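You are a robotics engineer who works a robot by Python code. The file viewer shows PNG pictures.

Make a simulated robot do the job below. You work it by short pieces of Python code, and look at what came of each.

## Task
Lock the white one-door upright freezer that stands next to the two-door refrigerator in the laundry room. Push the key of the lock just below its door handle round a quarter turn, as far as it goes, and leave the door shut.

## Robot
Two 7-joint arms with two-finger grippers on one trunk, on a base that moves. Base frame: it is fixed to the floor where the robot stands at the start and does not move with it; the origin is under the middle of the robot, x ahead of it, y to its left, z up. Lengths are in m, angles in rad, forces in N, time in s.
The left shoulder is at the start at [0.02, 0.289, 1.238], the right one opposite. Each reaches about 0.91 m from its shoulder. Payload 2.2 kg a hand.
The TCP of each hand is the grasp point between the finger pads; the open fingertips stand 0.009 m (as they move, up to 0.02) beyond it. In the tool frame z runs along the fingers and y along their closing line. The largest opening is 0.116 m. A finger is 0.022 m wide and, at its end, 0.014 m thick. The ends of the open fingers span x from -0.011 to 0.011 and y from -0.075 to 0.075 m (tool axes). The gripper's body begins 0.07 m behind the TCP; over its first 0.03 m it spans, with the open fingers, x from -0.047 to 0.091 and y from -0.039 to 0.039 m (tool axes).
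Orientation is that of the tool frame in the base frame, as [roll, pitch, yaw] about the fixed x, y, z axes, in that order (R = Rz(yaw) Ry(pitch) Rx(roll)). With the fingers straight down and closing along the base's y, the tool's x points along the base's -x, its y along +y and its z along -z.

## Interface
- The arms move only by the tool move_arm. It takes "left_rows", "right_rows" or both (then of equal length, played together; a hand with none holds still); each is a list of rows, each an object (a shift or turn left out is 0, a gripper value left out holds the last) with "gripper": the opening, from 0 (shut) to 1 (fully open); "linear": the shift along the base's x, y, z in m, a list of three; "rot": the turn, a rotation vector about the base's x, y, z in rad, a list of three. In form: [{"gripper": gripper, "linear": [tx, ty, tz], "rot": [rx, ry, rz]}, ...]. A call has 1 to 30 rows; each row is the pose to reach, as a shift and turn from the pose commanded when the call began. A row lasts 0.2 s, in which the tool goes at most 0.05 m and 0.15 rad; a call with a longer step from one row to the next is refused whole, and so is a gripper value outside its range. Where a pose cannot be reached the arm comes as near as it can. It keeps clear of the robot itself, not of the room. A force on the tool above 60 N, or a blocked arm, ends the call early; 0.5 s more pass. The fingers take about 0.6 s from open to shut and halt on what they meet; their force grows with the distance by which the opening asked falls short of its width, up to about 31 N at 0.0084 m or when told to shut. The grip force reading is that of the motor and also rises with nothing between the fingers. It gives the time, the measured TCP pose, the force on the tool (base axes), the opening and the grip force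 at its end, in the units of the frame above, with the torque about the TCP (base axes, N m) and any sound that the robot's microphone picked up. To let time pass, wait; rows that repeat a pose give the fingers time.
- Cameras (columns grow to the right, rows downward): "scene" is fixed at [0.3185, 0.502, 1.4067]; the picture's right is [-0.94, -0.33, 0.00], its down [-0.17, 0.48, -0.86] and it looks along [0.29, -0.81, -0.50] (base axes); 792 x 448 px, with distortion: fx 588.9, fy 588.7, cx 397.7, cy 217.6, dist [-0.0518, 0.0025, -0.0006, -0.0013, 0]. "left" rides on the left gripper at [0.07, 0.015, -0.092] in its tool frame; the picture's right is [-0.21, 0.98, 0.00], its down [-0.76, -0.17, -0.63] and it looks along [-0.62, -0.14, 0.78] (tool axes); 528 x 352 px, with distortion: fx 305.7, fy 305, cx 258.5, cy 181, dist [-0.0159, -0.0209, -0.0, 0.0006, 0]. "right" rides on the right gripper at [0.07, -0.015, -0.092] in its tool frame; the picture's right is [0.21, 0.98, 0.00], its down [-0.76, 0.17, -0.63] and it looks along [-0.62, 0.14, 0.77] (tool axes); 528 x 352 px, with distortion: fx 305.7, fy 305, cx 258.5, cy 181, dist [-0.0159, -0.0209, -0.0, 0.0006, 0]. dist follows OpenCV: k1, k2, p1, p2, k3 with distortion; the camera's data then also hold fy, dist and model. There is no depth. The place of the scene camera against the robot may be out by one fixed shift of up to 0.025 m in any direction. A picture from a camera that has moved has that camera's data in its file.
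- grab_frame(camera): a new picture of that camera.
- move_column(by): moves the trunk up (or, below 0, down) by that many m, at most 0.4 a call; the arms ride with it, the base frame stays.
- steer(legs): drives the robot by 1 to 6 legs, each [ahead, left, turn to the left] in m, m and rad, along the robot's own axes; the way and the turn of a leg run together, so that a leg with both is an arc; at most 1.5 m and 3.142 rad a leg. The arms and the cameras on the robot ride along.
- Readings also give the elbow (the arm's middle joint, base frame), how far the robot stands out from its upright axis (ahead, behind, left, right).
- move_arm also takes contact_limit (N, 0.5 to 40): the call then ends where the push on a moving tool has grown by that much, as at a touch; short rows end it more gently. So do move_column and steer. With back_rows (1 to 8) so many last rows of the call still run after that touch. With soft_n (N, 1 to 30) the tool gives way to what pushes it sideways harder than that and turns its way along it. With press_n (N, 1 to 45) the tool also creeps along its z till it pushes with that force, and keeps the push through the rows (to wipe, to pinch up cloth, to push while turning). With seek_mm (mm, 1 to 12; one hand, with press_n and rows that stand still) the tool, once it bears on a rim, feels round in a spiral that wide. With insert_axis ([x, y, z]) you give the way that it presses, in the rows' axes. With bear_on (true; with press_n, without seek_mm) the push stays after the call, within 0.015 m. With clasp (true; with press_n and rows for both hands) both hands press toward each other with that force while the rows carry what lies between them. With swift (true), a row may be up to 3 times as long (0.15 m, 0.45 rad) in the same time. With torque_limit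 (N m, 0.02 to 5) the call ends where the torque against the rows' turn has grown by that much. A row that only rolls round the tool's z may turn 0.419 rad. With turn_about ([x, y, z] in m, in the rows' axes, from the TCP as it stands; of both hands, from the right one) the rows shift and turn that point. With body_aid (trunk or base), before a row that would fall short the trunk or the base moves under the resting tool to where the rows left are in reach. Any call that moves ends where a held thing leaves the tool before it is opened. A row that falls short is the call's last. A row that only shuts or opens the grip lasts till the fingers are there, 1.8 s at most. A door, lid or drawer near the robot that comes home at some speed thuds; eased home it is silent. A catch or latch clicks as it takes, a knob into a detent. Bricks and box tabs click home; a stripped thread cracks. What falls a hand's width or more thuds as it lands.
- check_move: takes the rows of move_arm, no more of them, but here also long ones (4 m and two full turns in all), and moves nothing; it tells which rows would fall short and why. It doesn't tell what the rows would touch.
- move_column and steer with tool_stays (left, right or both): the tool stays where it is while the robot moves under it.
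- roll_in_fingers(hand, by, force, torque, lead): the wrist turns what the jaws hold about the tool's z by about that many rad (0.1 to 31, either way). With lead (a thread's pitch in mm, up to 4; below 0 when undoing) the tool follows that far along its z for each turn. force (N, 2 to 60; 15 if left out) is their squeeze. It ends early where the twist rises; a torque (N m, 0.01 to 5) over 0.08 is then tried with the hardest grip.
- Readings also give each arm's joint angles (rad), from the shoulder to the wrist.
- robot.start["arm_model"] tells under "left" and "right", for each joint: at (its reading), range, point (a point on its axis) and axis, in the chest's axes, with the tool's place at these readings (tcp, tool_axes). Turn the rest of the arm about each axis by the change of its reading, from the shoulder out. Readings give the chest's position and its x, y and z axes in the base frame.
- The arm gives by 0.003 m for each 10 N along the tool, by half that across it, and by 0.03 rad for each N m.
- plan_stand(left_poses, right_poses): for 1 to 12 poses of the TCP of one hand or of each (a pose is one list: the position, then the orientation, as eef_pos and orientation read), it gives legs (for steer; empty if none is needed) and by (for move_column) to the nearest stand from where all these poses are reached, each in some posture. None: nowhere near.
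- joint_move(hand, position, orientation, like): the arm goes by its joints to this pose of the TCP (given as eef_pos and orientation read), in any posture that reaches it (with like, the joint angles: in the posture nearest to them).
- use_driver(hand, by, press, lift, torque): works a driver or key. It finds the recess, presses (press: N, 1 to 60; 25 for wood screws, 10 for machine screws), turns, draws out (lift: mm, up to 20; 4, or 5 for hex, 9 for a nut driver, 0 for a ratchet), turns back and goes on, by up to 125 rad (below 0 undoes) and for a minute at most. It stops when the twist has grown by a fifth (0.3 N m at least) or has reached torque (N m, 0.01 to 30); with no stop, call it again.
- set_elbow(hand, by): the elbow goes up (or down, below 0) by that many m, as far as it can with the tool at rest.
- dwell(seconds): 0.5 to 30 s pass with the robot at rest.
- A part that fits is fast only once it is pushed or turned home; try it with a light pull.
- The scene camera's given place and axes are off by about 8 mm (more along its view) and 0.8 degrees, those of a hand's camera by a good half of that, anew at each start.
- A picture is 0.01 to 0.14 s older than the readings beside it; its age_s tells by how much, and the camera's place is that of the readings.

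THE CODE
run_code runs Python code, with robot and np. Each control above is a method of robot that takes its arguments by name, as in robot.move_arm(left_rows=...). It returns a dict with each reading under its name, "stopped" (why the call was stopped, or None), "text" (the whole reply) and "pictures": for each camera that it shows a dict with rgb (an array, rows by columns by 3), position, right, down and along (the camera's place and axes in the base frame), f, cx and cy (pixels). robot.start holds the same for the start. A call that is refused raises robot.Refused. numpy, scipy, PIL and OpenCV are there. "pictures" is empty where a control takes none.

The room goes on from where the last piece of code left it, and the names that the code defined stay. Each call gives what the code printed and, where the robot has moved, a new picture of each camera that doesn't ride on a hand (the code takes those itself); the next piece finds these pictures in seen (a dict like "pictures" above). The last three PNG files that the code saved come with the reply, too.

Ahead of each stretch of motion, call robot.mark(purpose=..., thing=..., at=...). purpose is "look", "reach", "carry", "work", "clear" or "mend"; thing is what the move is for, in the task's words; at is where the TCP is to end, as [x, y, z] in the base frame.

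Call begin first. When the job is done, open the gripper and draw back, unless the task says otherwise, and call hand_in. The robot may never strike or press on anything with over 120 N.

Request:
begin()

```text
The code runs in /workdir/runs/start0.
t: 0.0
left_eef_pos: [0.4695, 0.2043, 1.1426]
left_orientation: [3.141, 0.0, -3.14]
left_ft_force: [-0.7, 0.7, 0.9]
left_moment: [0.03, 0.0, 0.0]
left_finger_gap: 0.1143
left_finger_force: 0.2
left_joint angles: [2.71, -0.063, 0.18, 1.869, -0.026, -0.834, 0.208]
left_elbow: [0.1966, 0.2591, 1.5543]
right_eef_pos: [0.5084, -0.223, 1.1459]
right_orientation: [3.141, -0.001, 3.141]
right_ft_force: [-0.6, -0.1, 0.2]
right_moment: [-0.03, 0.01, 0.04]
right_finger_gap: 0.1147
right_finger_force: 0.0
right_joint angles: [2.637, -0.063, 0.12, 1.73, -0.005, -0.901, 0.14]
right_elbow: [0.2244, -0.2604, 1.5393]
trunk travel left (down, up): [-0.381, 0.109]
robot x, y, heading: [0.0014, -0.0018, -0.0]
stands out: [0.558, 0.304, 0.349, 0.349]
chest position: [0.0051, -0.0007, 1.2357]
chest axes: [[1.0, 0.0, -0.0039], [0.0, 1.0, 0.0001], [0.0039, -0.0001, 1.0]]
at 0 s; pictures: scene
```

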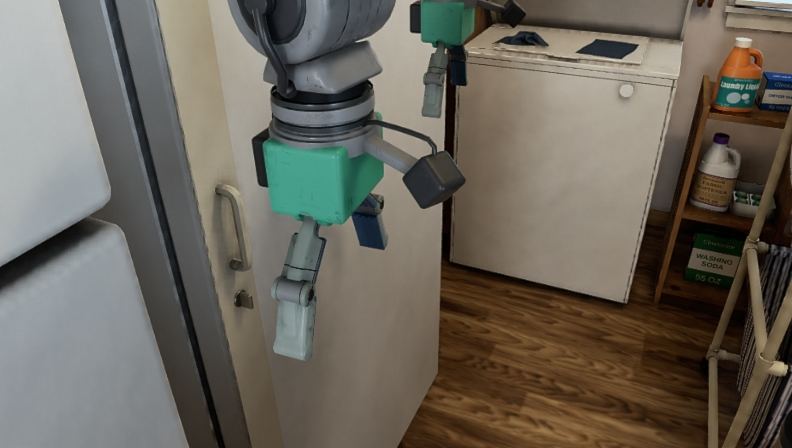

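```python
from PIL import Image
import cv2
print(robot.start.keys())
print(robot.start['arm_model'])
P={}
for c in ['scene','left','right']:
    r=robot.grab_frame(camera=c)
    p=r['pictures'][c]; P[c]=p
    print(c,{k:v for k,v in p.items() if k!='rgb'})
    Image.fromarray(p['rgb']).resize((p['rgb'].shape[1]*2,p['rgb'].shape[0]*2),Image.LANCZOS).save(c+'.png')
```

```text
dict_keys(['stopped', 'text', 't', 'left_eef_pos', 'left_orientation', 'left_ft_force', 'left_moment', 'left_finger_gap', 'left_finger_force', 'left_joint angles', 'left_elbow', 'right_eef_pos', 'right_orientation', 'right_ft_force', 'right_moment', 'right_finger_gap', 'right_finger_force', 'right_joint angles', 'right_elbow', 'trunk travel left (down, up)', 'robot x, y, heading', 'stands out', 'chest position', 'chest axes', 'pictures', 'arm_model'])
{'left': {'at': [2.71102, -0.06318, 0.18047, 1.86942, -0.02548, -0.83479, 0.20717], 'range': [[-1.15192, 2.96706], [-0.40143, 2.56563], [-2.56563, 2.56563], [0.03491, 2.51327], [-2.86234, 2.86234], [-2.00713, 2.00713], [-3.00197, 3.00197]], 'point': [[0.0152, 0.2157, 0.0011], [0.0152, 0.2886, 0.0011], [0.0603, 0.2817, 0.1003], [0.1934, 0.2601, 0.3187], [0.2924, 0.2401, 0.2704], [0.4592, 0.2053, 0.1182], [0.4596, 0.2053, 0.0632]], 'axis': [[0.0, -1.0, 0.0001], [-0.9103, 0.0, 0.4139], [-0.413, 0.0632, -0.9085], [0.1891, 0.9818, -0.0177], [-0.7299, 0.1526, 0.6663], [-0.2058, -0.9786, -0.0013], [-0.0069, 0.0001, 1.0]], 'slides': [False, False, False, False, False, False, False], 'tcp': [0.4606, 0.2052, -0.0894], 'tool_axes': [[-1.0, 0.0, -0.0069], [0.0, 1.0, -0.0001], [0.0069, -0.0001, -1.0]]}, 'right': {'at': [2.63684, -0.06283, 0.12113, 1.73014, -0.00524, -0.90024, 0.13945], 'range': [[-1.15192, 2.96706], [-0.40143, 2.56563], [-2.56563, 2.56563], [0.03491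, 2.51327], [-2.86234, 2.86234], [-2.00713, 2.00713], [-3.00197, 3.00197]], 'point': [[0.0152, -0.2156, 0.0011], [0.0152, -0.2885, 0.0011], [0.0675, -0.2816, 0.0967], [0.2168, -0.2618, 0.3046], [0.3197, -0.2476, 0.263], [0.498, -0.2227, 0.1223], [0.4983, -0.2227, 0.0673]], 'axis': [[0.0, -1.0, 0.0001], [0.8771, 0.0, -0.4802], [0.4793, 0.0629, 0.8754], [-0.1359, 0.9907, 0.0032], [0.7801, 0.109, -0.6161], [0.1391, -0.9903, 0.0009], [0.0069, 0.0001, -1.0]], 'slides': [False, False, False, False, False, False, False], 'tcp': [0.4994, -0.2227, -0.0853], 'tool_axes': [[-1.0, 0.0, -0.0069], [0.0, 1.0, 0.0001], [0.0069, 0.0001, -1.0]]}}
scene {'position': array([0.3185, 0.502 , 1.4067]), 'right': array([-0.9435, -0.3313,  0.    ]), 'down': array([-0.1671,  0.476 , -0.8634]), 'along': array([ 0.286 , -0.8147, -0.5045]), 'f': 588.9, 'cx': 397.7, 'cy': 217.6, 'fy': 588.7, 'dist': array([-0.0518,  0.0025, -0.0006, -0.0013,  0.    ]), 'model': 'radial', 'age_s': 0.045}
left {'position': array([0.4012, 0.2208, 1.2332]), 'right': array([2.132e-01, 9.770e-01, 2.000e-04]), 'down': array([ 0.7567, -0.1653,  0.6326]), 'along': array([ 0.618 , -0.1347, -0.7746]), 'f': 305.7, 'cx': 258.5, 'cy': 181.0, 'fy': 305.0, 'dist': array([-0.0159, -0.0209, -0.    ,  0.0006,  0.    ]), 'model': 'radial', 'age_s': 0.028}
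right {'position': array([ 0.439 , -0.2369,  1.2379]), 'right': array([-2.128e-01,  9.771e-01,  2.000e-04]), 'down': array([0.7583, 0.165 , 0.6308]), 'along': array([ 0.6163,  0.1344, -0.776 ]), 'f': 305.7, 'cx': 258.5, 'cy': 181.0, 'fy': 305.0, 'dist': array([-0.0159, -0.0209, -0.    ,  0.0006,  0.    ]), 'model': 'radial', 'age_s': 0.038}
at 0 s; pictures: scene.png, left.png, right.png
```

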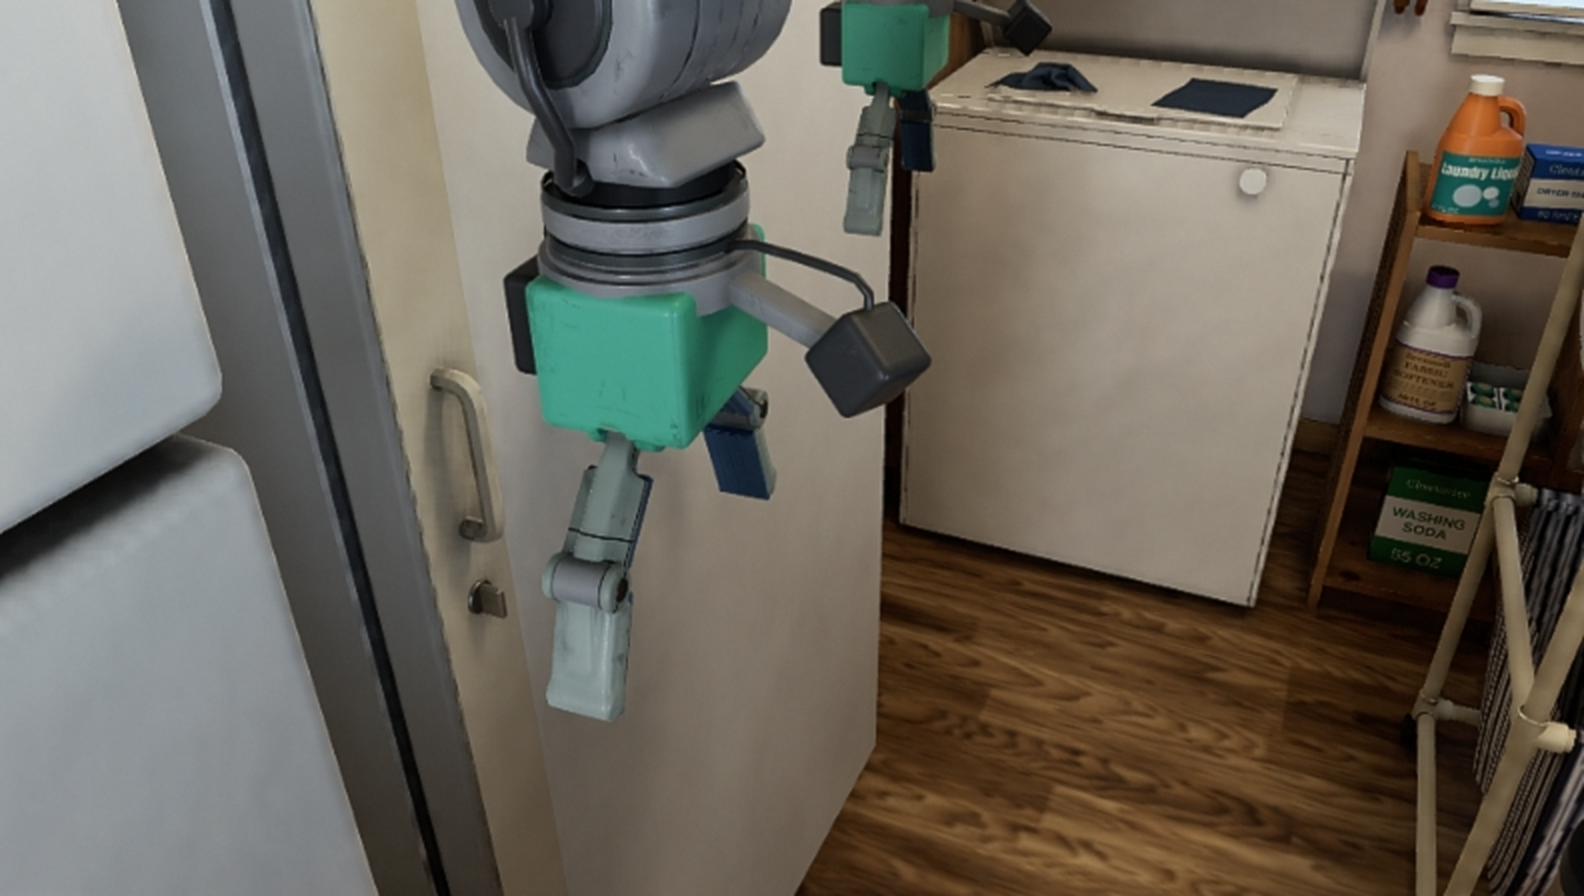

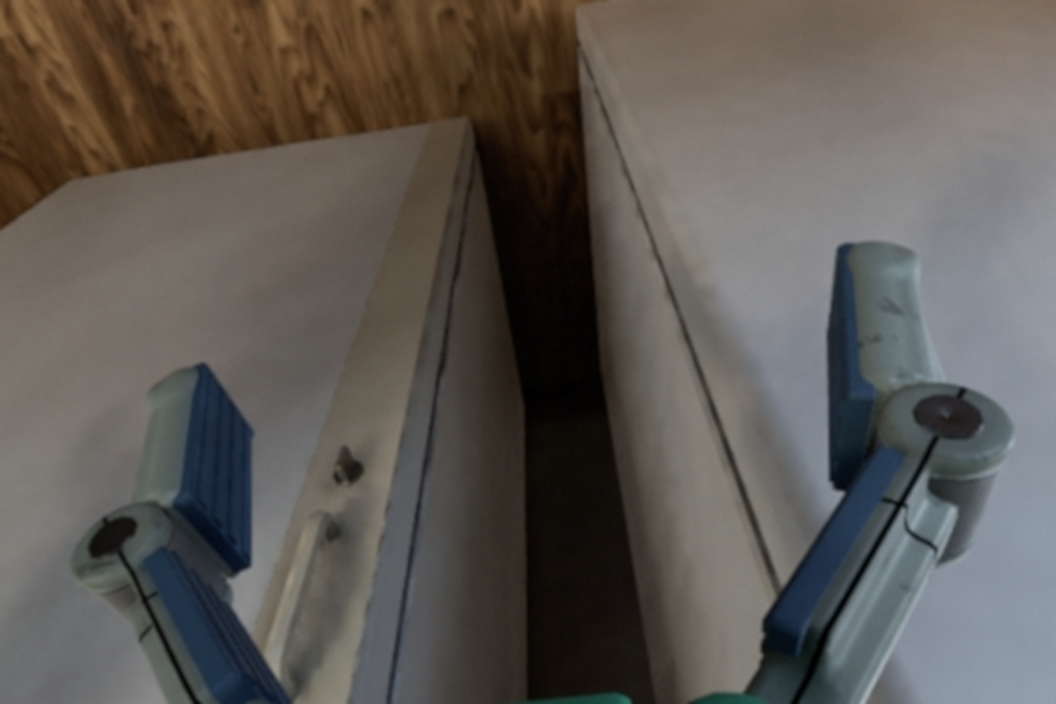

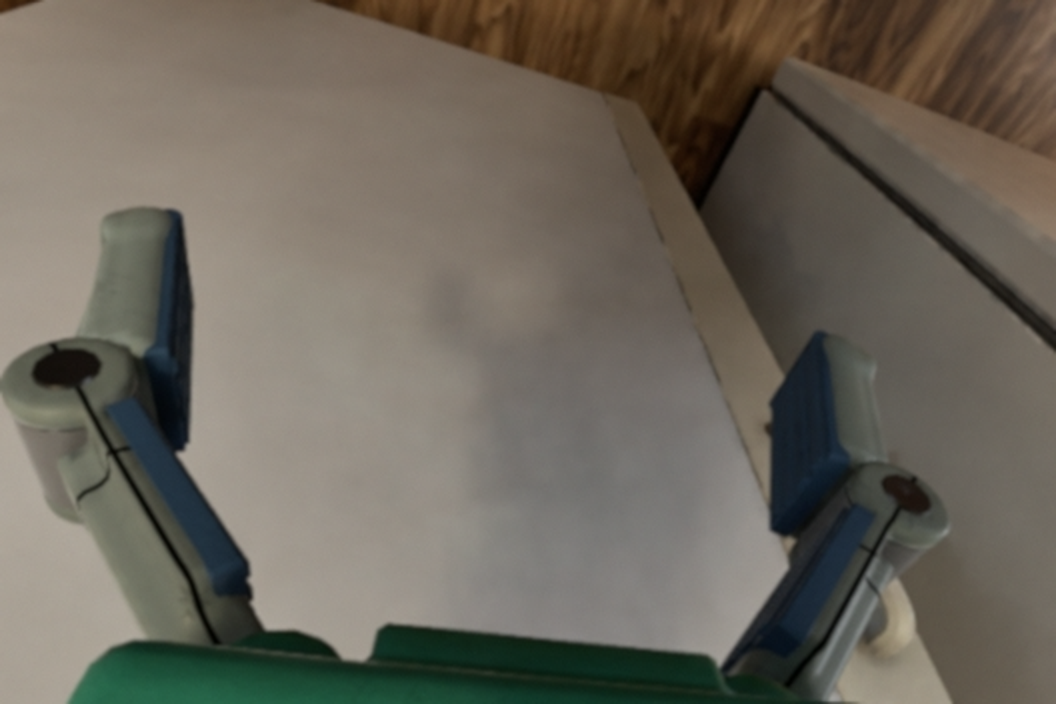

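```python
def crop(p,x0,y0,x1,y1,s,name):
    im=Image.fromarray(p['rgb']).crop((x0,y0,x1,y1)).resize(((x1-x0)*s,(y1-y0)*s),Image.BICUBIC)
    im.save(name)
def avg(c,n=6):
    ps=[robot.grab_frame(camera=c)['pictures'][c] for i in range(n)]
    p=dict(ps[0]); p['rgb']=np.mean([q['rgb'].astype(float) for q in ps],0).round().astype(np.uint8); return p
S=avg('scene');L=avg('left');Rr=avg('right')
crop(S,214,270,274,330,14,'a.png')
crop(L,143,205,203,285,12,'b.png')
def ray(p,u,v):
    K=np.array([[p['f'],0,p['cx']],[0,p.get('fy',p['f']),p['cy']],[0,0,1]])
    x,y=cv2.undistortPoints(np.array([[[u,v]]],float),K,np.array(p['dist']))[0,0]
    d=x*p['right']+y*p['down']+p['along']
    return np.array(p['position']),d/np.linalg.norm(d)
def tri(*rs):
    A=np.zeros((3,3));b=np.zeros(3)
    for o,d in rs:
        M=np.eye(3)-np.outer(d,d);A+=M;b+=M@o
    X=np.linalg.solve(A,b)
    return X,[float(np.linalg.norm(np.cross(X-o,d))) for o,d in rs]
def proj(p,X):
    q=np.array(X)-p['position'];c=np.array([q@p['right'],q@p['down'],q@p['along']])
    K=np.array([[p['f'],0,p['cx']],[0,p.get('fy',p['f']),p['cy']],[0,0,1]])
    return cv2.projectPoints(c[None],np.zeros(3),np.zeros(3),K,np.array(p['dist']))[0][0,0]
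def atz(r,z,i=2):
    o,d=r;return o+d*(z-o[i])/d[i]
print('key',tri(ray(S,245,300),ray(L,172,233)))
print('handle low',tri(ray(S,236,264),ray(L,165,265)))
for z in [0,0.03,0.06]:
    print(atz(ray(L,234,58),z),atz(ray(L,35,90),z),atz(ray(Rr,319,52),z),atz(ray(Rr,160,0),z),atz(ray(S,438,373),z),atz(ray(S,399,447),z))
```

```text
key (array([0.66269238, 0.05329844, 0.98096157]), [0.0011681425845722802, 0.0011681425845721247])
handle low (array([0.66686762, 0.05291996, 1.02783443]), [0.003292970967667741, 0.003292970967667791])
[0.75374655 0.04552646 0.        ] [ 0.69244664 -0.81648439  0.        ] [0.73775444 0.06950661 0.        ] [ 0.68562448 -0.54105252  0.        ] [ 0.65748582 -0.86217518  0.        ] [ 0.68193555 -0.54550676  0.        ]
[0.74517017 0.04979034 0.03      ] [ 0.6853615  -0.79125042  0.03      ] [0.73051425 0.06208097 0.03      ] [ 0.67964763 -0.53368151  0.03      ] [ 0.65025644 -0.83308208  0.03      ] [ 0.67418474 -0.5231671   0.03      ]
[0.73659379 0.05405421 0.06      ] [ 0.67827635 -0.76601645  0.06      ] [0.72327406 0.05465533 0.06      ] [ 0.67367079 -0.5263105   0.06      ] [ 0.64302705 -0.80398899  0.06      ] [ 0.66643393 -0.50082743  0.06      ]
at 0 s; pictures: a.png, b.png
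```

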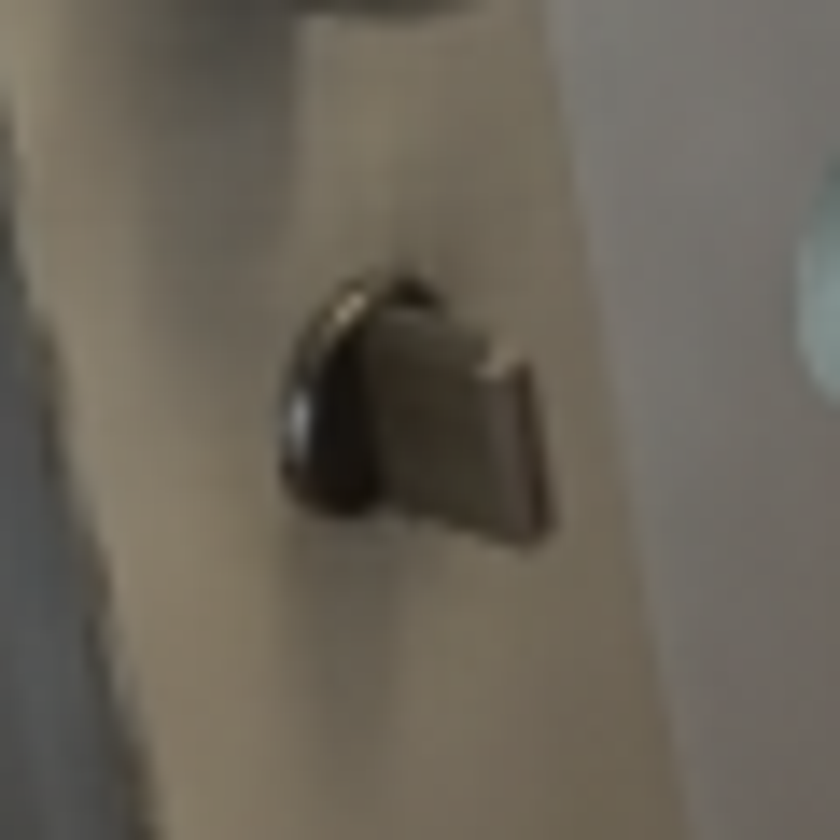

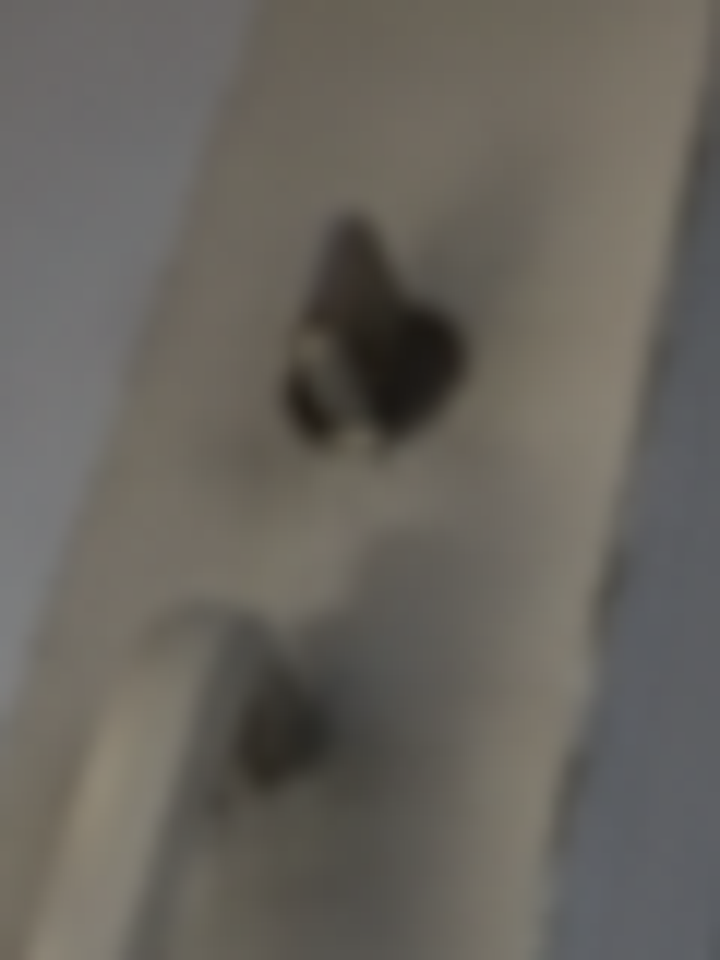

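```python
crop(Rr,360,180,490,350,6,'a.png')
# key outer-bottom corner
kb_S=(214+540/14-.5,270+545/14-.5); kb_L=(143+352/12-.5,205+212/12-.5)
kt_S=(214+505/14-.5,270+362/14-.5); kt_L=(143+312/12-.5,205+340/12-.5)
print('bottom',tri(ray(S,*kb_S),ray(L,*kb_L)))
print('top',tri(ray(S,*kt_S),ray(L,*kt_L)))
print('LR',tri(ray(Rr,383,213.5),ray(L,*kb_L)))
print('base',tri(ray(S,214+365/14-.5,270+395/14-.5),ray(L,143+378/12-.5,205+378/12-.5)))
# fingertips in the scene picture
from scipy.spatial.transform import Rotation as Rot
st=robot.start
im=cv2.resize(S['rgb'],None,fx=2,fy=2,interpolation=cv2.INTER_CUBIC)
for h in ['left','right']:
    R=Rot.from_euler('xyz',st[h+'_orientation']).as_matrix();p=np.array(st[h+'_eef_pos'])
    for sy in(-1,1):
        for y in (0.0572,0.0712):
            for x in(-.011,.011):
                uv=proj(S,p+R@np.array([x,sy*y,0.009]))
                cv2.circle(im,tuple(int(round(a*2+.5)) for a in uv),2,(255,0,0),-1)
Image.fromarray(im).crop((400,0,1100,800)).save('b.png')
```

```text
bottom (array([0.6534384 , 0.05479747, 0.97183778]), [0.0015142510062922125, 0.0015142510062925102])
top (array([0.65459163, 0.05376924, 0.98902545]), [0.0021869915131873764, 0.0021869915131873295])
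LR (array([0.71594657, 0.01559218, 0.9102925 ]), [0.004037009488340577, 0.004037009488340406])
base (array([0.66988091, 0.05275573, 0.98092216]), [0.00210916440479178, 0.002109164404791811])
at 0 s; pictures: a.png, b.png
```

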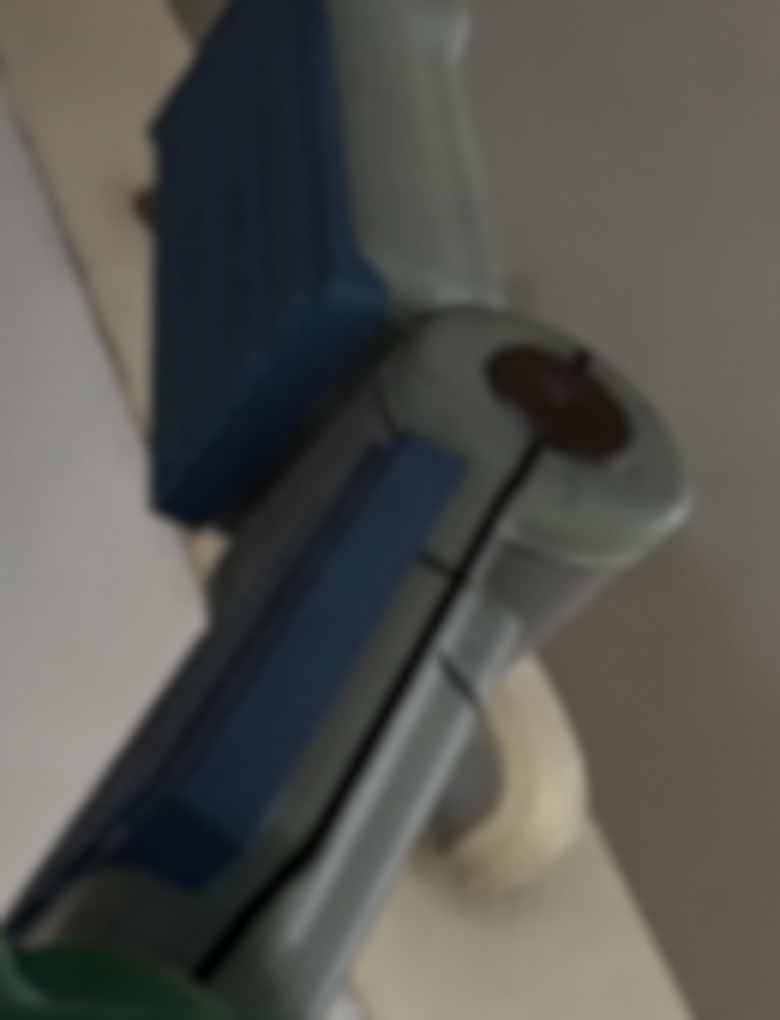

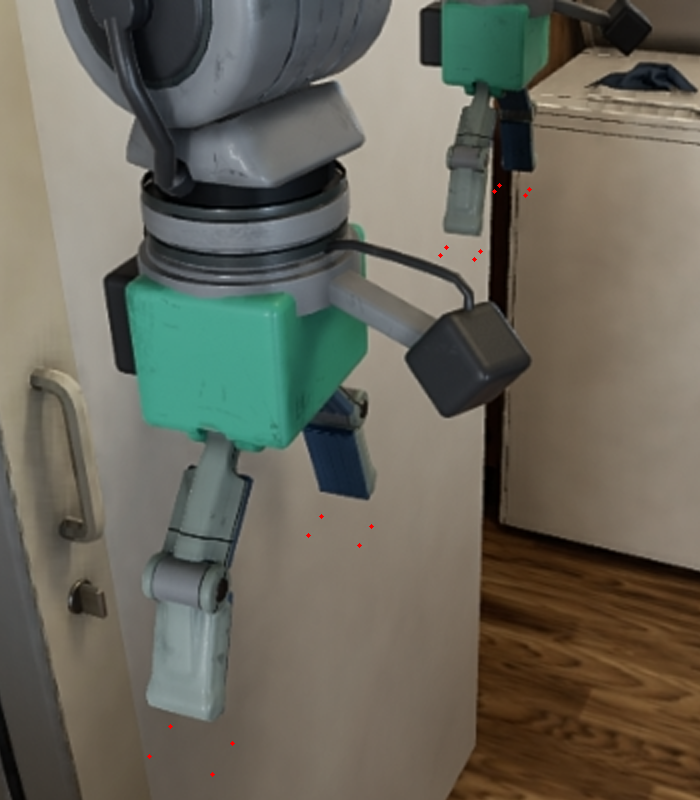

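```python
S2=dict(S);S2['position']=S['position']+0.0155*S['down']-0.002*S['right']
print('bottom',tri(ray(S2,*kb_S),ray(L,*kb_L)))
print('top',tri(ray(S2,*kt_S),ray(L,*kt_L)))
print('3',tri(ray(S2,*kb_S),ray(Rr,383,213.5),ray(L,*kb_L)))
print('SR',tri(ray(S2,*kb_S),ray(Rr,383,213.5)))
print('base',tri(ray(S2,214+365/14-.5,270+395/14-.5),ray(L,143+378/12-.5,205+378/12-.5)))
print('handle top',tri(ray(S2,220,189),ray(Rr,360+450/6,180+850/6)))
yaw=-0.077
n=np.array([np.cos(yaw),np.sin(yaw),0]);t=np.array([-np.sin(yaw),np.cos(yaw),0]);up=np.array([0,0,1.])
Rg=np.column_stack([np.cross(t,n),t,n])
def pose(r,h='left'):
    return np.array(r[h+'_eef_pos']),Rot.from_euler('xyz',r[h+'_orientation']).as_matrix()
p0,R0=pose(st)
key=np.array([0.675,0.045,0.958])
pre=key-0.10*n
rv=Rot.from_matrix(Rg@R0.T).as_rotvec();print(pre,rv)
N=15
ss=np.cumsum([.4,.8]+[1]*(N-4)+[.8,.4]);ss/=ss[-1]
rows=[dict(linear=((pre-p0)*s).tolist(),rot=(rv*s).tolist(),gripper=float(1-0.68*s)) for s in ss]
print(robot.check_move(left_rows=rows)['text'])
for a in(-1.7,1.7):
    Ra=Rot.from_rotvec(n*a).as_matrix()@Rg
    print(robot.check_move(left_rows=[rows[-1],dict(linear=(key-p0).tolist(),rot=rv.tolist()),dict(linear=(key-p0).tolist(),rot=Rot.from_matrix(Ra@R0.T).as_rotvec().tolist())])['text'])
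```

```text
bottom (array([0.67008192, 0.04306   , 0.94572466]), [0.0048186074354624195, 0.004818607435462313])
top (array([0.67023163, 0.04298723, 0.96510621]), [0.004388095890620051, 0.004388095890620051])
3 (array([0.70506959, 0.01297763, 0.91332084]), [0.013204284071637486, 0.010543506871430948, 0.006420469427104579])
SR (array([0.70215638, 0.00889974, 0.91527463]), [0.011235874267506026, 0.011235874267506026])
base (array([0.68530358, 0.04284391, 0.95767295]), [0.0045164859438640865, 0.0045164859438641064])
handle top (array([0.70871522, 0.01364128, 1.08327225]), [0.0013425469971373514, 0.0013425469971373978])
[0.5752963  0.05269239 0.958     ] [-0.05968868 -1.56999855 -0.06218907]
every row is in reach
left hand would fall short: row 3 (row 3: joint 5, 7 at its end (1 is at the shoulder); short by 0.001 m and 1.676 rad; another posture of the arm reaches the last pose; with body_aid the robot looks for a place from which the rows are in reach)
every row is in reach
at 0 s; pictures: scene
```

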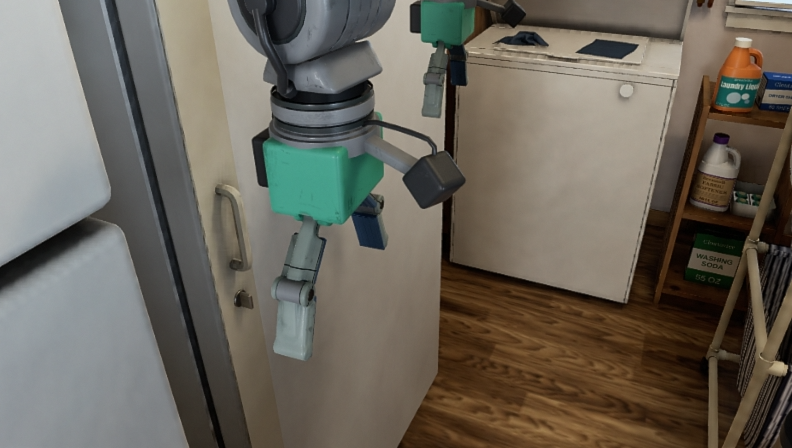

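```python
print('fridge corner',tri(ray(L,289,3),ray(Rr,394,29)))
print('freezer corner',tri(ray(L,234,58),ray(Rr,319,52)))
for y in (.2,.22,.24): print(atz(ray(S2,120,226),y,1),atz(ray(S2,0,288),.33,1))
AM=st['arm_model']['left'];CP=np.array(st['chest position']);CA=np.array(st['chest axes']).T
def fk(q,full=False):
    R=np.eye(3);T=np.zeros(3);pts=[]
    for i in range(7):
        p=np.array(AM['point'][i]);a=np.array(AM['axis'][i]);a=a/np.linalg.norm(a)
        pts.append(CP+CA@(R@p+T))
        Ri=Rot.from_rotvec(a*(q[i]-AM['at'][i])).as_matrix()
        T=T+R@(p-Ri@p);R=R@Ri
    P_=CP+CA@(R@np.array(AM['tcp'])+T);Rt=CA@R@np.array(AM['tool_axes']).T
    return (P_,Rt,pts) if full else (P_,Rt)
q0=np.array(st['left_joint angles']);print(fk(q0))
from scipy.optimize import least_squares
lo,hi=np.array(AM['range']).T
def ik(p,R,qi,qr,w=0.01):
    f=lambda q:np.r_[fk(q)[0]-p,0.3*Rot.from_matrix(fk(q)[1]@R.T).as_rotvec(),w*(q-qr)]
    return least_squares(f,qi,bounds=(lo,hi)).x
key=np.array([0.715,0.016,0.922]);pre=key-0.09*n
np.set_printoptions(precision=4,suppress=True)
for qi in ([2,-.1,.3,1.3,0,1,0.2],[2,.1,.8,1.3,0,1,0.2],[2,-.1,.3,1.3,2,-1,-2],[2,-.1,.3,1.3,-2,-1,2]):
    q=ik(pre,Rg,np.array(qi,float),q0,0.003);print(q,fk(q)[0],fk(q,1)[2][3])
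```

```text
fridge corner (array([0.59104128, 0.28113245, 0.08104679]), [0.005152394614283784, 0.005152394614283821])
freezer corner (array([0.72842951, 0.05438191, 0.06556798]), [0.00635843978771972, 0.006358439787719715])
[0.66737032 0.2        1.14668325] [0.63088504 0.33       1.18493395]
[0.64482015 0.22       1.16259304] [0.63088504 0.33       1.18493395]
[0.62226999 0.24       1.17850283] [0.63088504 0.33       1.18493395]
(array([0.46564778, 0.20474923, 1.14419501]), array([[-1.00002556e+00, -9.90897227e-04,  3.27441375e-03],
       [-9.89284275e-04,  9.99999506e-01,  1.69285053e-04],
       [-3.27457973e-03,  1.66039889e-04, -1.00002604e+00]]))
[ 1.6656 -0.4014  0.2403  1.4527  0.3396  1.443  -0.2596] [0.6253 0.0229 0.922 ] [0.3538 0.1389 1.2379]
[ 1.6656 -0.4014  0.2403  1.4527  0.3396  1.443  -0.2596] [0.6253 0.0229 0.922 ] [0.3538 0.1389 1.2379]
[ 1.6677 -0.1867  0.1246  1.4628  2.8623 -1.3336 -3.002 ] [0.6533 0.0691 0.9168] [0.3786 0.2166 1.2404]
[ 1.6655 -0.4014  0.2404  1.4526 -2.8014 -1.4431  2.8816] [0.6253 0.0229 0.9221] [0.3538 0.1389 1.2379]
at 0 s; pictures: none, as the robot has not moved
```

```python
def ik2(p,R,qi,q2):
    f=lambda q:np.r_[fk(q)[0]-p,0.3*Rot.from_matrix(fk(q)[1]@R.T).as_rotvec(),0.1*(q[1]-q2)]
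    return least_squares(f,qi,bounds=(lo,hi)).x
for q2 in(-0.2,-0.1,0.05):
    q=ik2(pre,Rg,np.array([1.66,-.2,.3,1.45,.3,1.4,-.26]),q2);print(q,fk(q,1)[2][3])
qg=ik2(pre,Rg,q,-0.1)
for s in np.linspace(0,1,9):
    p,R,pts=fk(q0+(qg-q0)*s,1);print(p,R[:,2],pts[5],pts[3])
```

```text
[ 1.5864 -0.2     0.4774  1.4526  0.1168  1.496  -0.4866] [0.3745 0.2016 1.2145]
[ 1.5254 -0.1     0.609   1.4526 -0.007   1.5029 -0.6125] [0.3791 0.2338 1.1947]
[ 1.3919  0.05    0.8486  1.4527 -0.2189  1.4785 -0.828 ] [0.3755 0.2827 1.1515]
[0.4656 0.2047 1.1442] [ 0.0033  0.0002 -1.    ] [0.465  0.2048 1.3518] [0.2001 0.2594 1.5535]
[0.5229 0.1612 1.0955] [ 0.1834 -0.103  -0.9777] [0.4848 0.1826 1.2984] [0.2444 0.2561 1.5235]
[0.5698 0.1149 1.0537] [ 0.3509 -0.2191 -0.9105] [0.497  0.1605 1.2427] [0.2838 0.2528 1.4874]
[0.606  0.0711 1.0198] [ 0.5044 -0.3247 -0.8001] [0.5014 0.1385 1.1859] [0.3173 0.2496 1.446 ]
[0.6319 0.0347 0.9934] [ 0.6444 -0.3964 -0.654 ] [0.4982 0.117  1.1291] [0.3443 0.2463 1.4002]
[0.6475 0.0101 0.9729] [ 0.7702 -0.4143 -0.485 ] [0.4877 0.0961 1.0736] [0.3643 0.2431 1.3511]
[ 0.6526 -0.0001  0.9558] [ 0.8775 -0.3663 -0.3097] [0.4705 0.076  1.0201] [0.3769 0.24   1.2998]
[0.6459 0.0048 0.9394] [ 0.9573 -0.2507 -0.1441] [0.4472 0.0569 0.9694] [0.3819 0.2369 1.2473]
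[0.6253 0.0229 0.922 ] [ 0.9971 -0.0769  0.    ] [0.4183 0.039  0.922 ] [0.3791 0.2338 1.1947]
at 0 s; pictures: none, as the robot has not moved
```

```python
pre=key-0.115*n
def mkrows(qg,N=18):
    ss=np.cumsum([.4,.8]+[1]*(N-4)+[.8,.4]);ss/=ss[-1]
    pf,Rf=fk(q0);rows=[]
    for s in ss:
        p,R=fk(q0+(qg-q0)*s)
        p=p+(1-s)*(p0-pf)
        rows.append(dict(linear=(p-p0).tolist(),rot=Rot.from_matrix(R@R0.T).as_rotvec().tolist(),gripper=float(max(0.3,1-1.4*s))))
    return rows
for q2 in(-0.2,-0.1,0.0):
    qg=ik2(pre,Rg,qg,q2);rows=mkrows(qg);print(q2,qg,max(r['linear'][0] for r in rows)+p0[0])
    print(np.linalg.norm(np.diff([r['linear'] for r in rows],axis=0),axis=1).max(),np.linalg.norm(np.diff([r['rot'] for r in rows],axis=0),axis=1).max())
    for a in(-1.8,1.8):
        Ra=Rot.from_rotvec(n*a).as_matrix()@Rg
        print(robot.check_move(left_rows=rows+[dict(linear=(key-p0).tolist(),rot=rv.tolist()),dict(linear=(key-p0).tolist(),rot=Rot.from_matrix(Ra@R0.T).as_rotvec().tolist())])['text'])
```

```text
-0.2 [ 1.5969 -0.2     0.4821  1.5371  0.1211  1.5713 -0.4806] 0.6433202433838124
0.03938884908108117 0.11338914830775668
every row is in reach
every row is in reach
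-0.1 [ 1.536  -0.1     0.6029  1.5372 -0.0007  1.5789 -0.606 ] 0.6363967739757126
0.040530116743628344 0.12080275602293775
every row is in reach
every row is in reach
0.0 [ 1.4565 -0.      0.741   1.5372 -0.1338  1.5696 -0.7431] 0.627273531306819
0.042030359530442145 0.1299403256124009
every row is in reach
every row is in reach
at 0 s; pictures: scene
```

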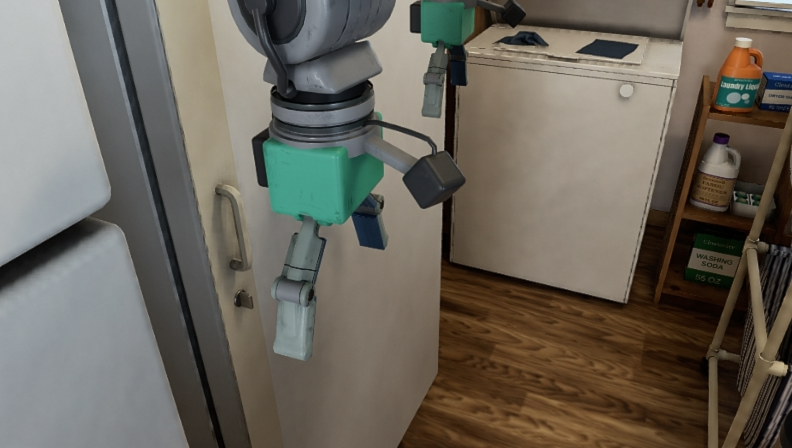

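```python
qg=ik2(pre,Rg,qg,-0.1);rows=mkrows(qg,16)
ss=np.cumsum([.4,.8]+[1]*12+[.8,.4]);ss/=ss[-1]
best=None
for w in (1,0.6,0.3):
    rr=[dict(r,linear=((1-w)*np.array(r['linear'])+w*(pre-p0)*(1-(1-s)**1.4)).tolist()) for r,s in zip(rows,ss)]
    ok=[]
    for a in(-1.8,1.8):
        Ra=Rot.from_rotvec(n*a).as_matrix()@Rg
        ok.append(robot.check_move(left_rows=rr+[dict(linear=(key-p0).tolist(),rot=rv.tolist()),dict(linear=(key-p0).tolist(),rot=Rot.from_matrix(Ra@R0.T).as_rotvec().tolist())])['text'])
    print(w,ok,max(r['linear'][0] for r in rr)+p0[0])
    if all(o.startswith('every row') for o in ok): best=rr;break
if best:
    robot.mark(purpose='reach',thing='key of the freezer lock',at=pre.tolist())
    r=robot.move_arm(left_rows=best);print(r['text'])
    L1=avg('left');S1=avg('scene');r1=r
    crop(L1,0,0,528,352,2,'a.png');crop(S1,200,230,400,380,6,'b.png')
```

```text
1 ['every row is in reach', 'every row is in reach'] 0.6003407490916314
t: 4.3
left_eef_pos: [0.5992, 0.0249, 0.9239]
left_orientation: [2.25, 1.566, 2.174]
left_ft_force: [0.0, -0.1, 0.5]
left_moment: [0.02, 0.0, -0.02]
left_finger_gap: 0.0329
left_finger_force: 0.1
left_joint angles: [1.607, -0.195, 0.49, 1.564, 0.122, 1.59, -0.487]
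left_elbow: [0.3738, 0.2021, 1.2246]
right_eef_pos: [0.508, -0.2237, 1.1472]
right_orientation: [3.139, -0.001, 3.141]
right_ft_force: [-0.5, -0.1, -0.3]
right_moment: [-0.02, -0.01, 0.01]
right_finger_gap: 0.1147
right_finger_force: 0.0
right_joint angles: [2.637, -0.063, 0.122, 1.73, -0.005, -0.901, 0.14]
right_elbow: [0.2229, -0.2609, 1.5417]
left joints allow a turn about the tool's z of: [0.873, -4.887]
trunk travel left (down, up): [-0.381, 0.109]
robot x, y, heading: [0.0014, -0.0018, -0.0]
stands out: [0.623, 0.304, 0.355, 0.351]
chest position: [0.0045, -0.0002, 1.2365]
chest axes: [[1.0, 0.0, -0.0043], [0.0, 1.0, 0.0009], [0.0043, -0.0009, 1.0]]
at 4 s; pictures: scene, a.png, b.png
```

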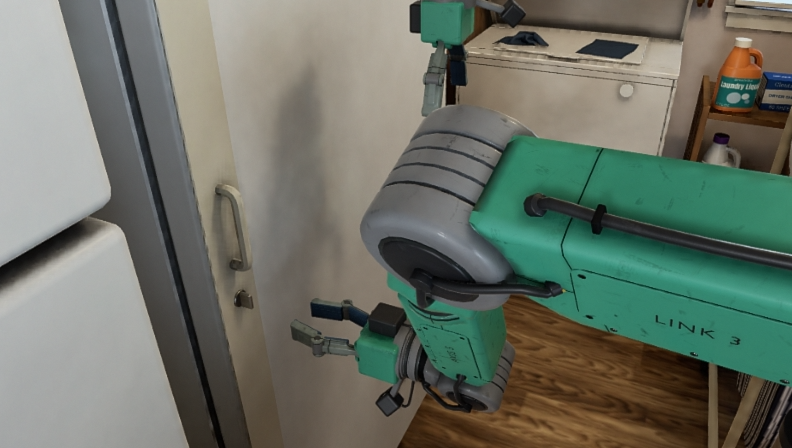

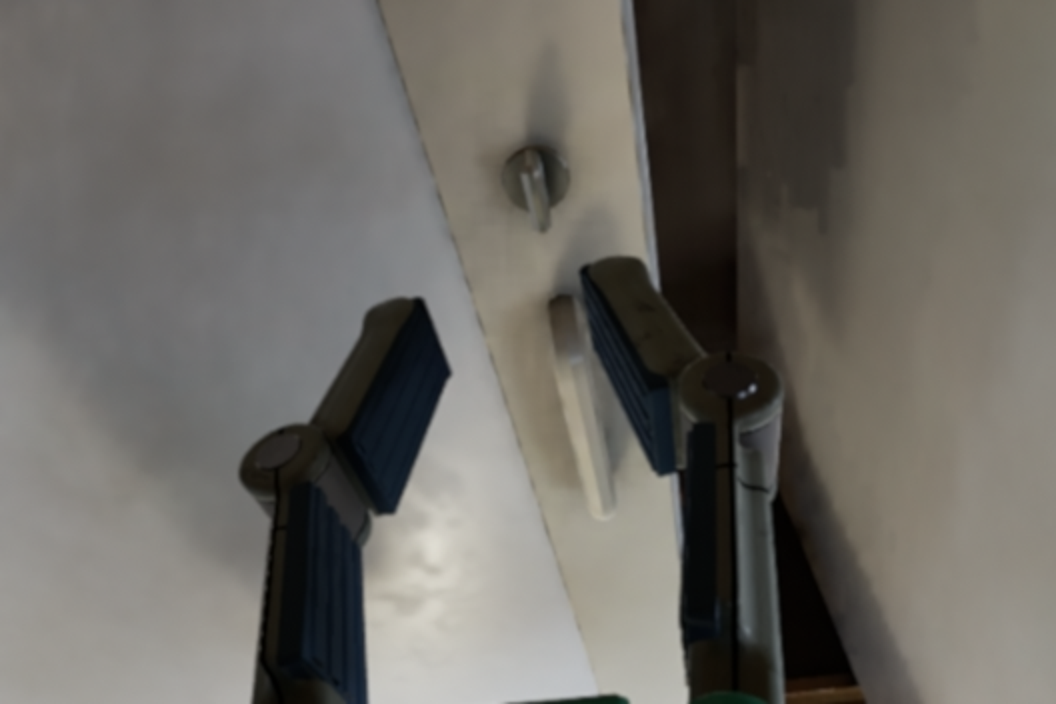

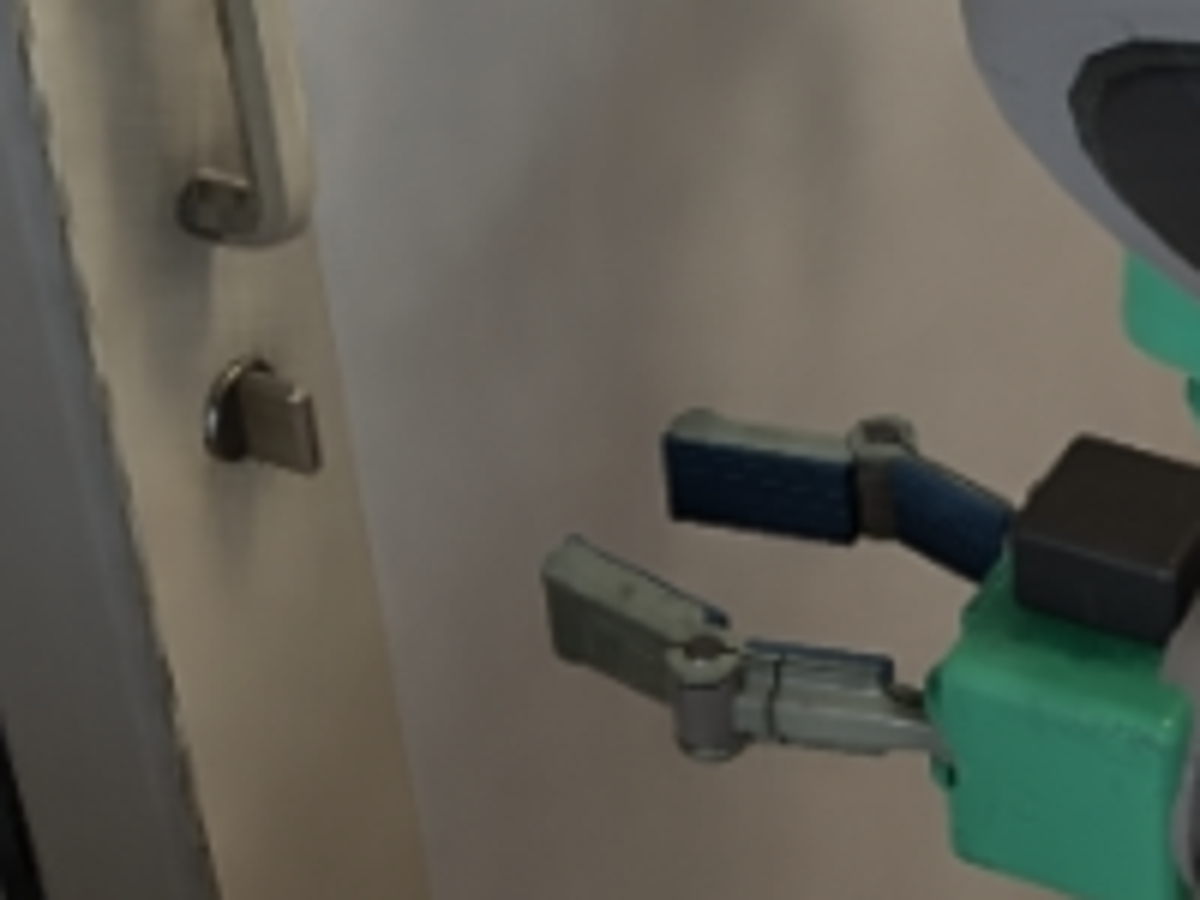

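```python
def cropg(p,x0,y0,x1,y1,s,name,g=0.7):
    a=(255*(p['rgb']/255.)**g).astype(np.uint8)
    Image.fromarray(a).crop((x0,y0,x1,y1)).resize(((x1-x0)*s,(y1-y0)*s),Image.BICUBIC).save(name)
cropg(L1,240,62,300,122,15,'a.png');cropg(L1,160,115,360,265,6,'b.png',0.5);cropg(L,158,217,188,247,30,'c.png')
print({k:v for k,v in L1.items() if k!='rgb'})
```

```text
{'position': array([0.5072, 0.0473, 0.8543]), 'right': array([0.0761, 0.9728, 0.2187]), 'down': array([-0.6426, -0.1199,  0.7568]), 'along': array([ 0.7625, -0.198 ,  0.616 ]), 'f': 305.7, 'cx': 258.5, 'cy': 181.0, 'fy': 305.0, 'dist': array([-0.0159, -0.0209, -0.    ,  0.0006,  0.    ]), 'model': 'radial', 'age_s': 0.029}
at 4 s; pictures: a.png, b.png, c.png
```

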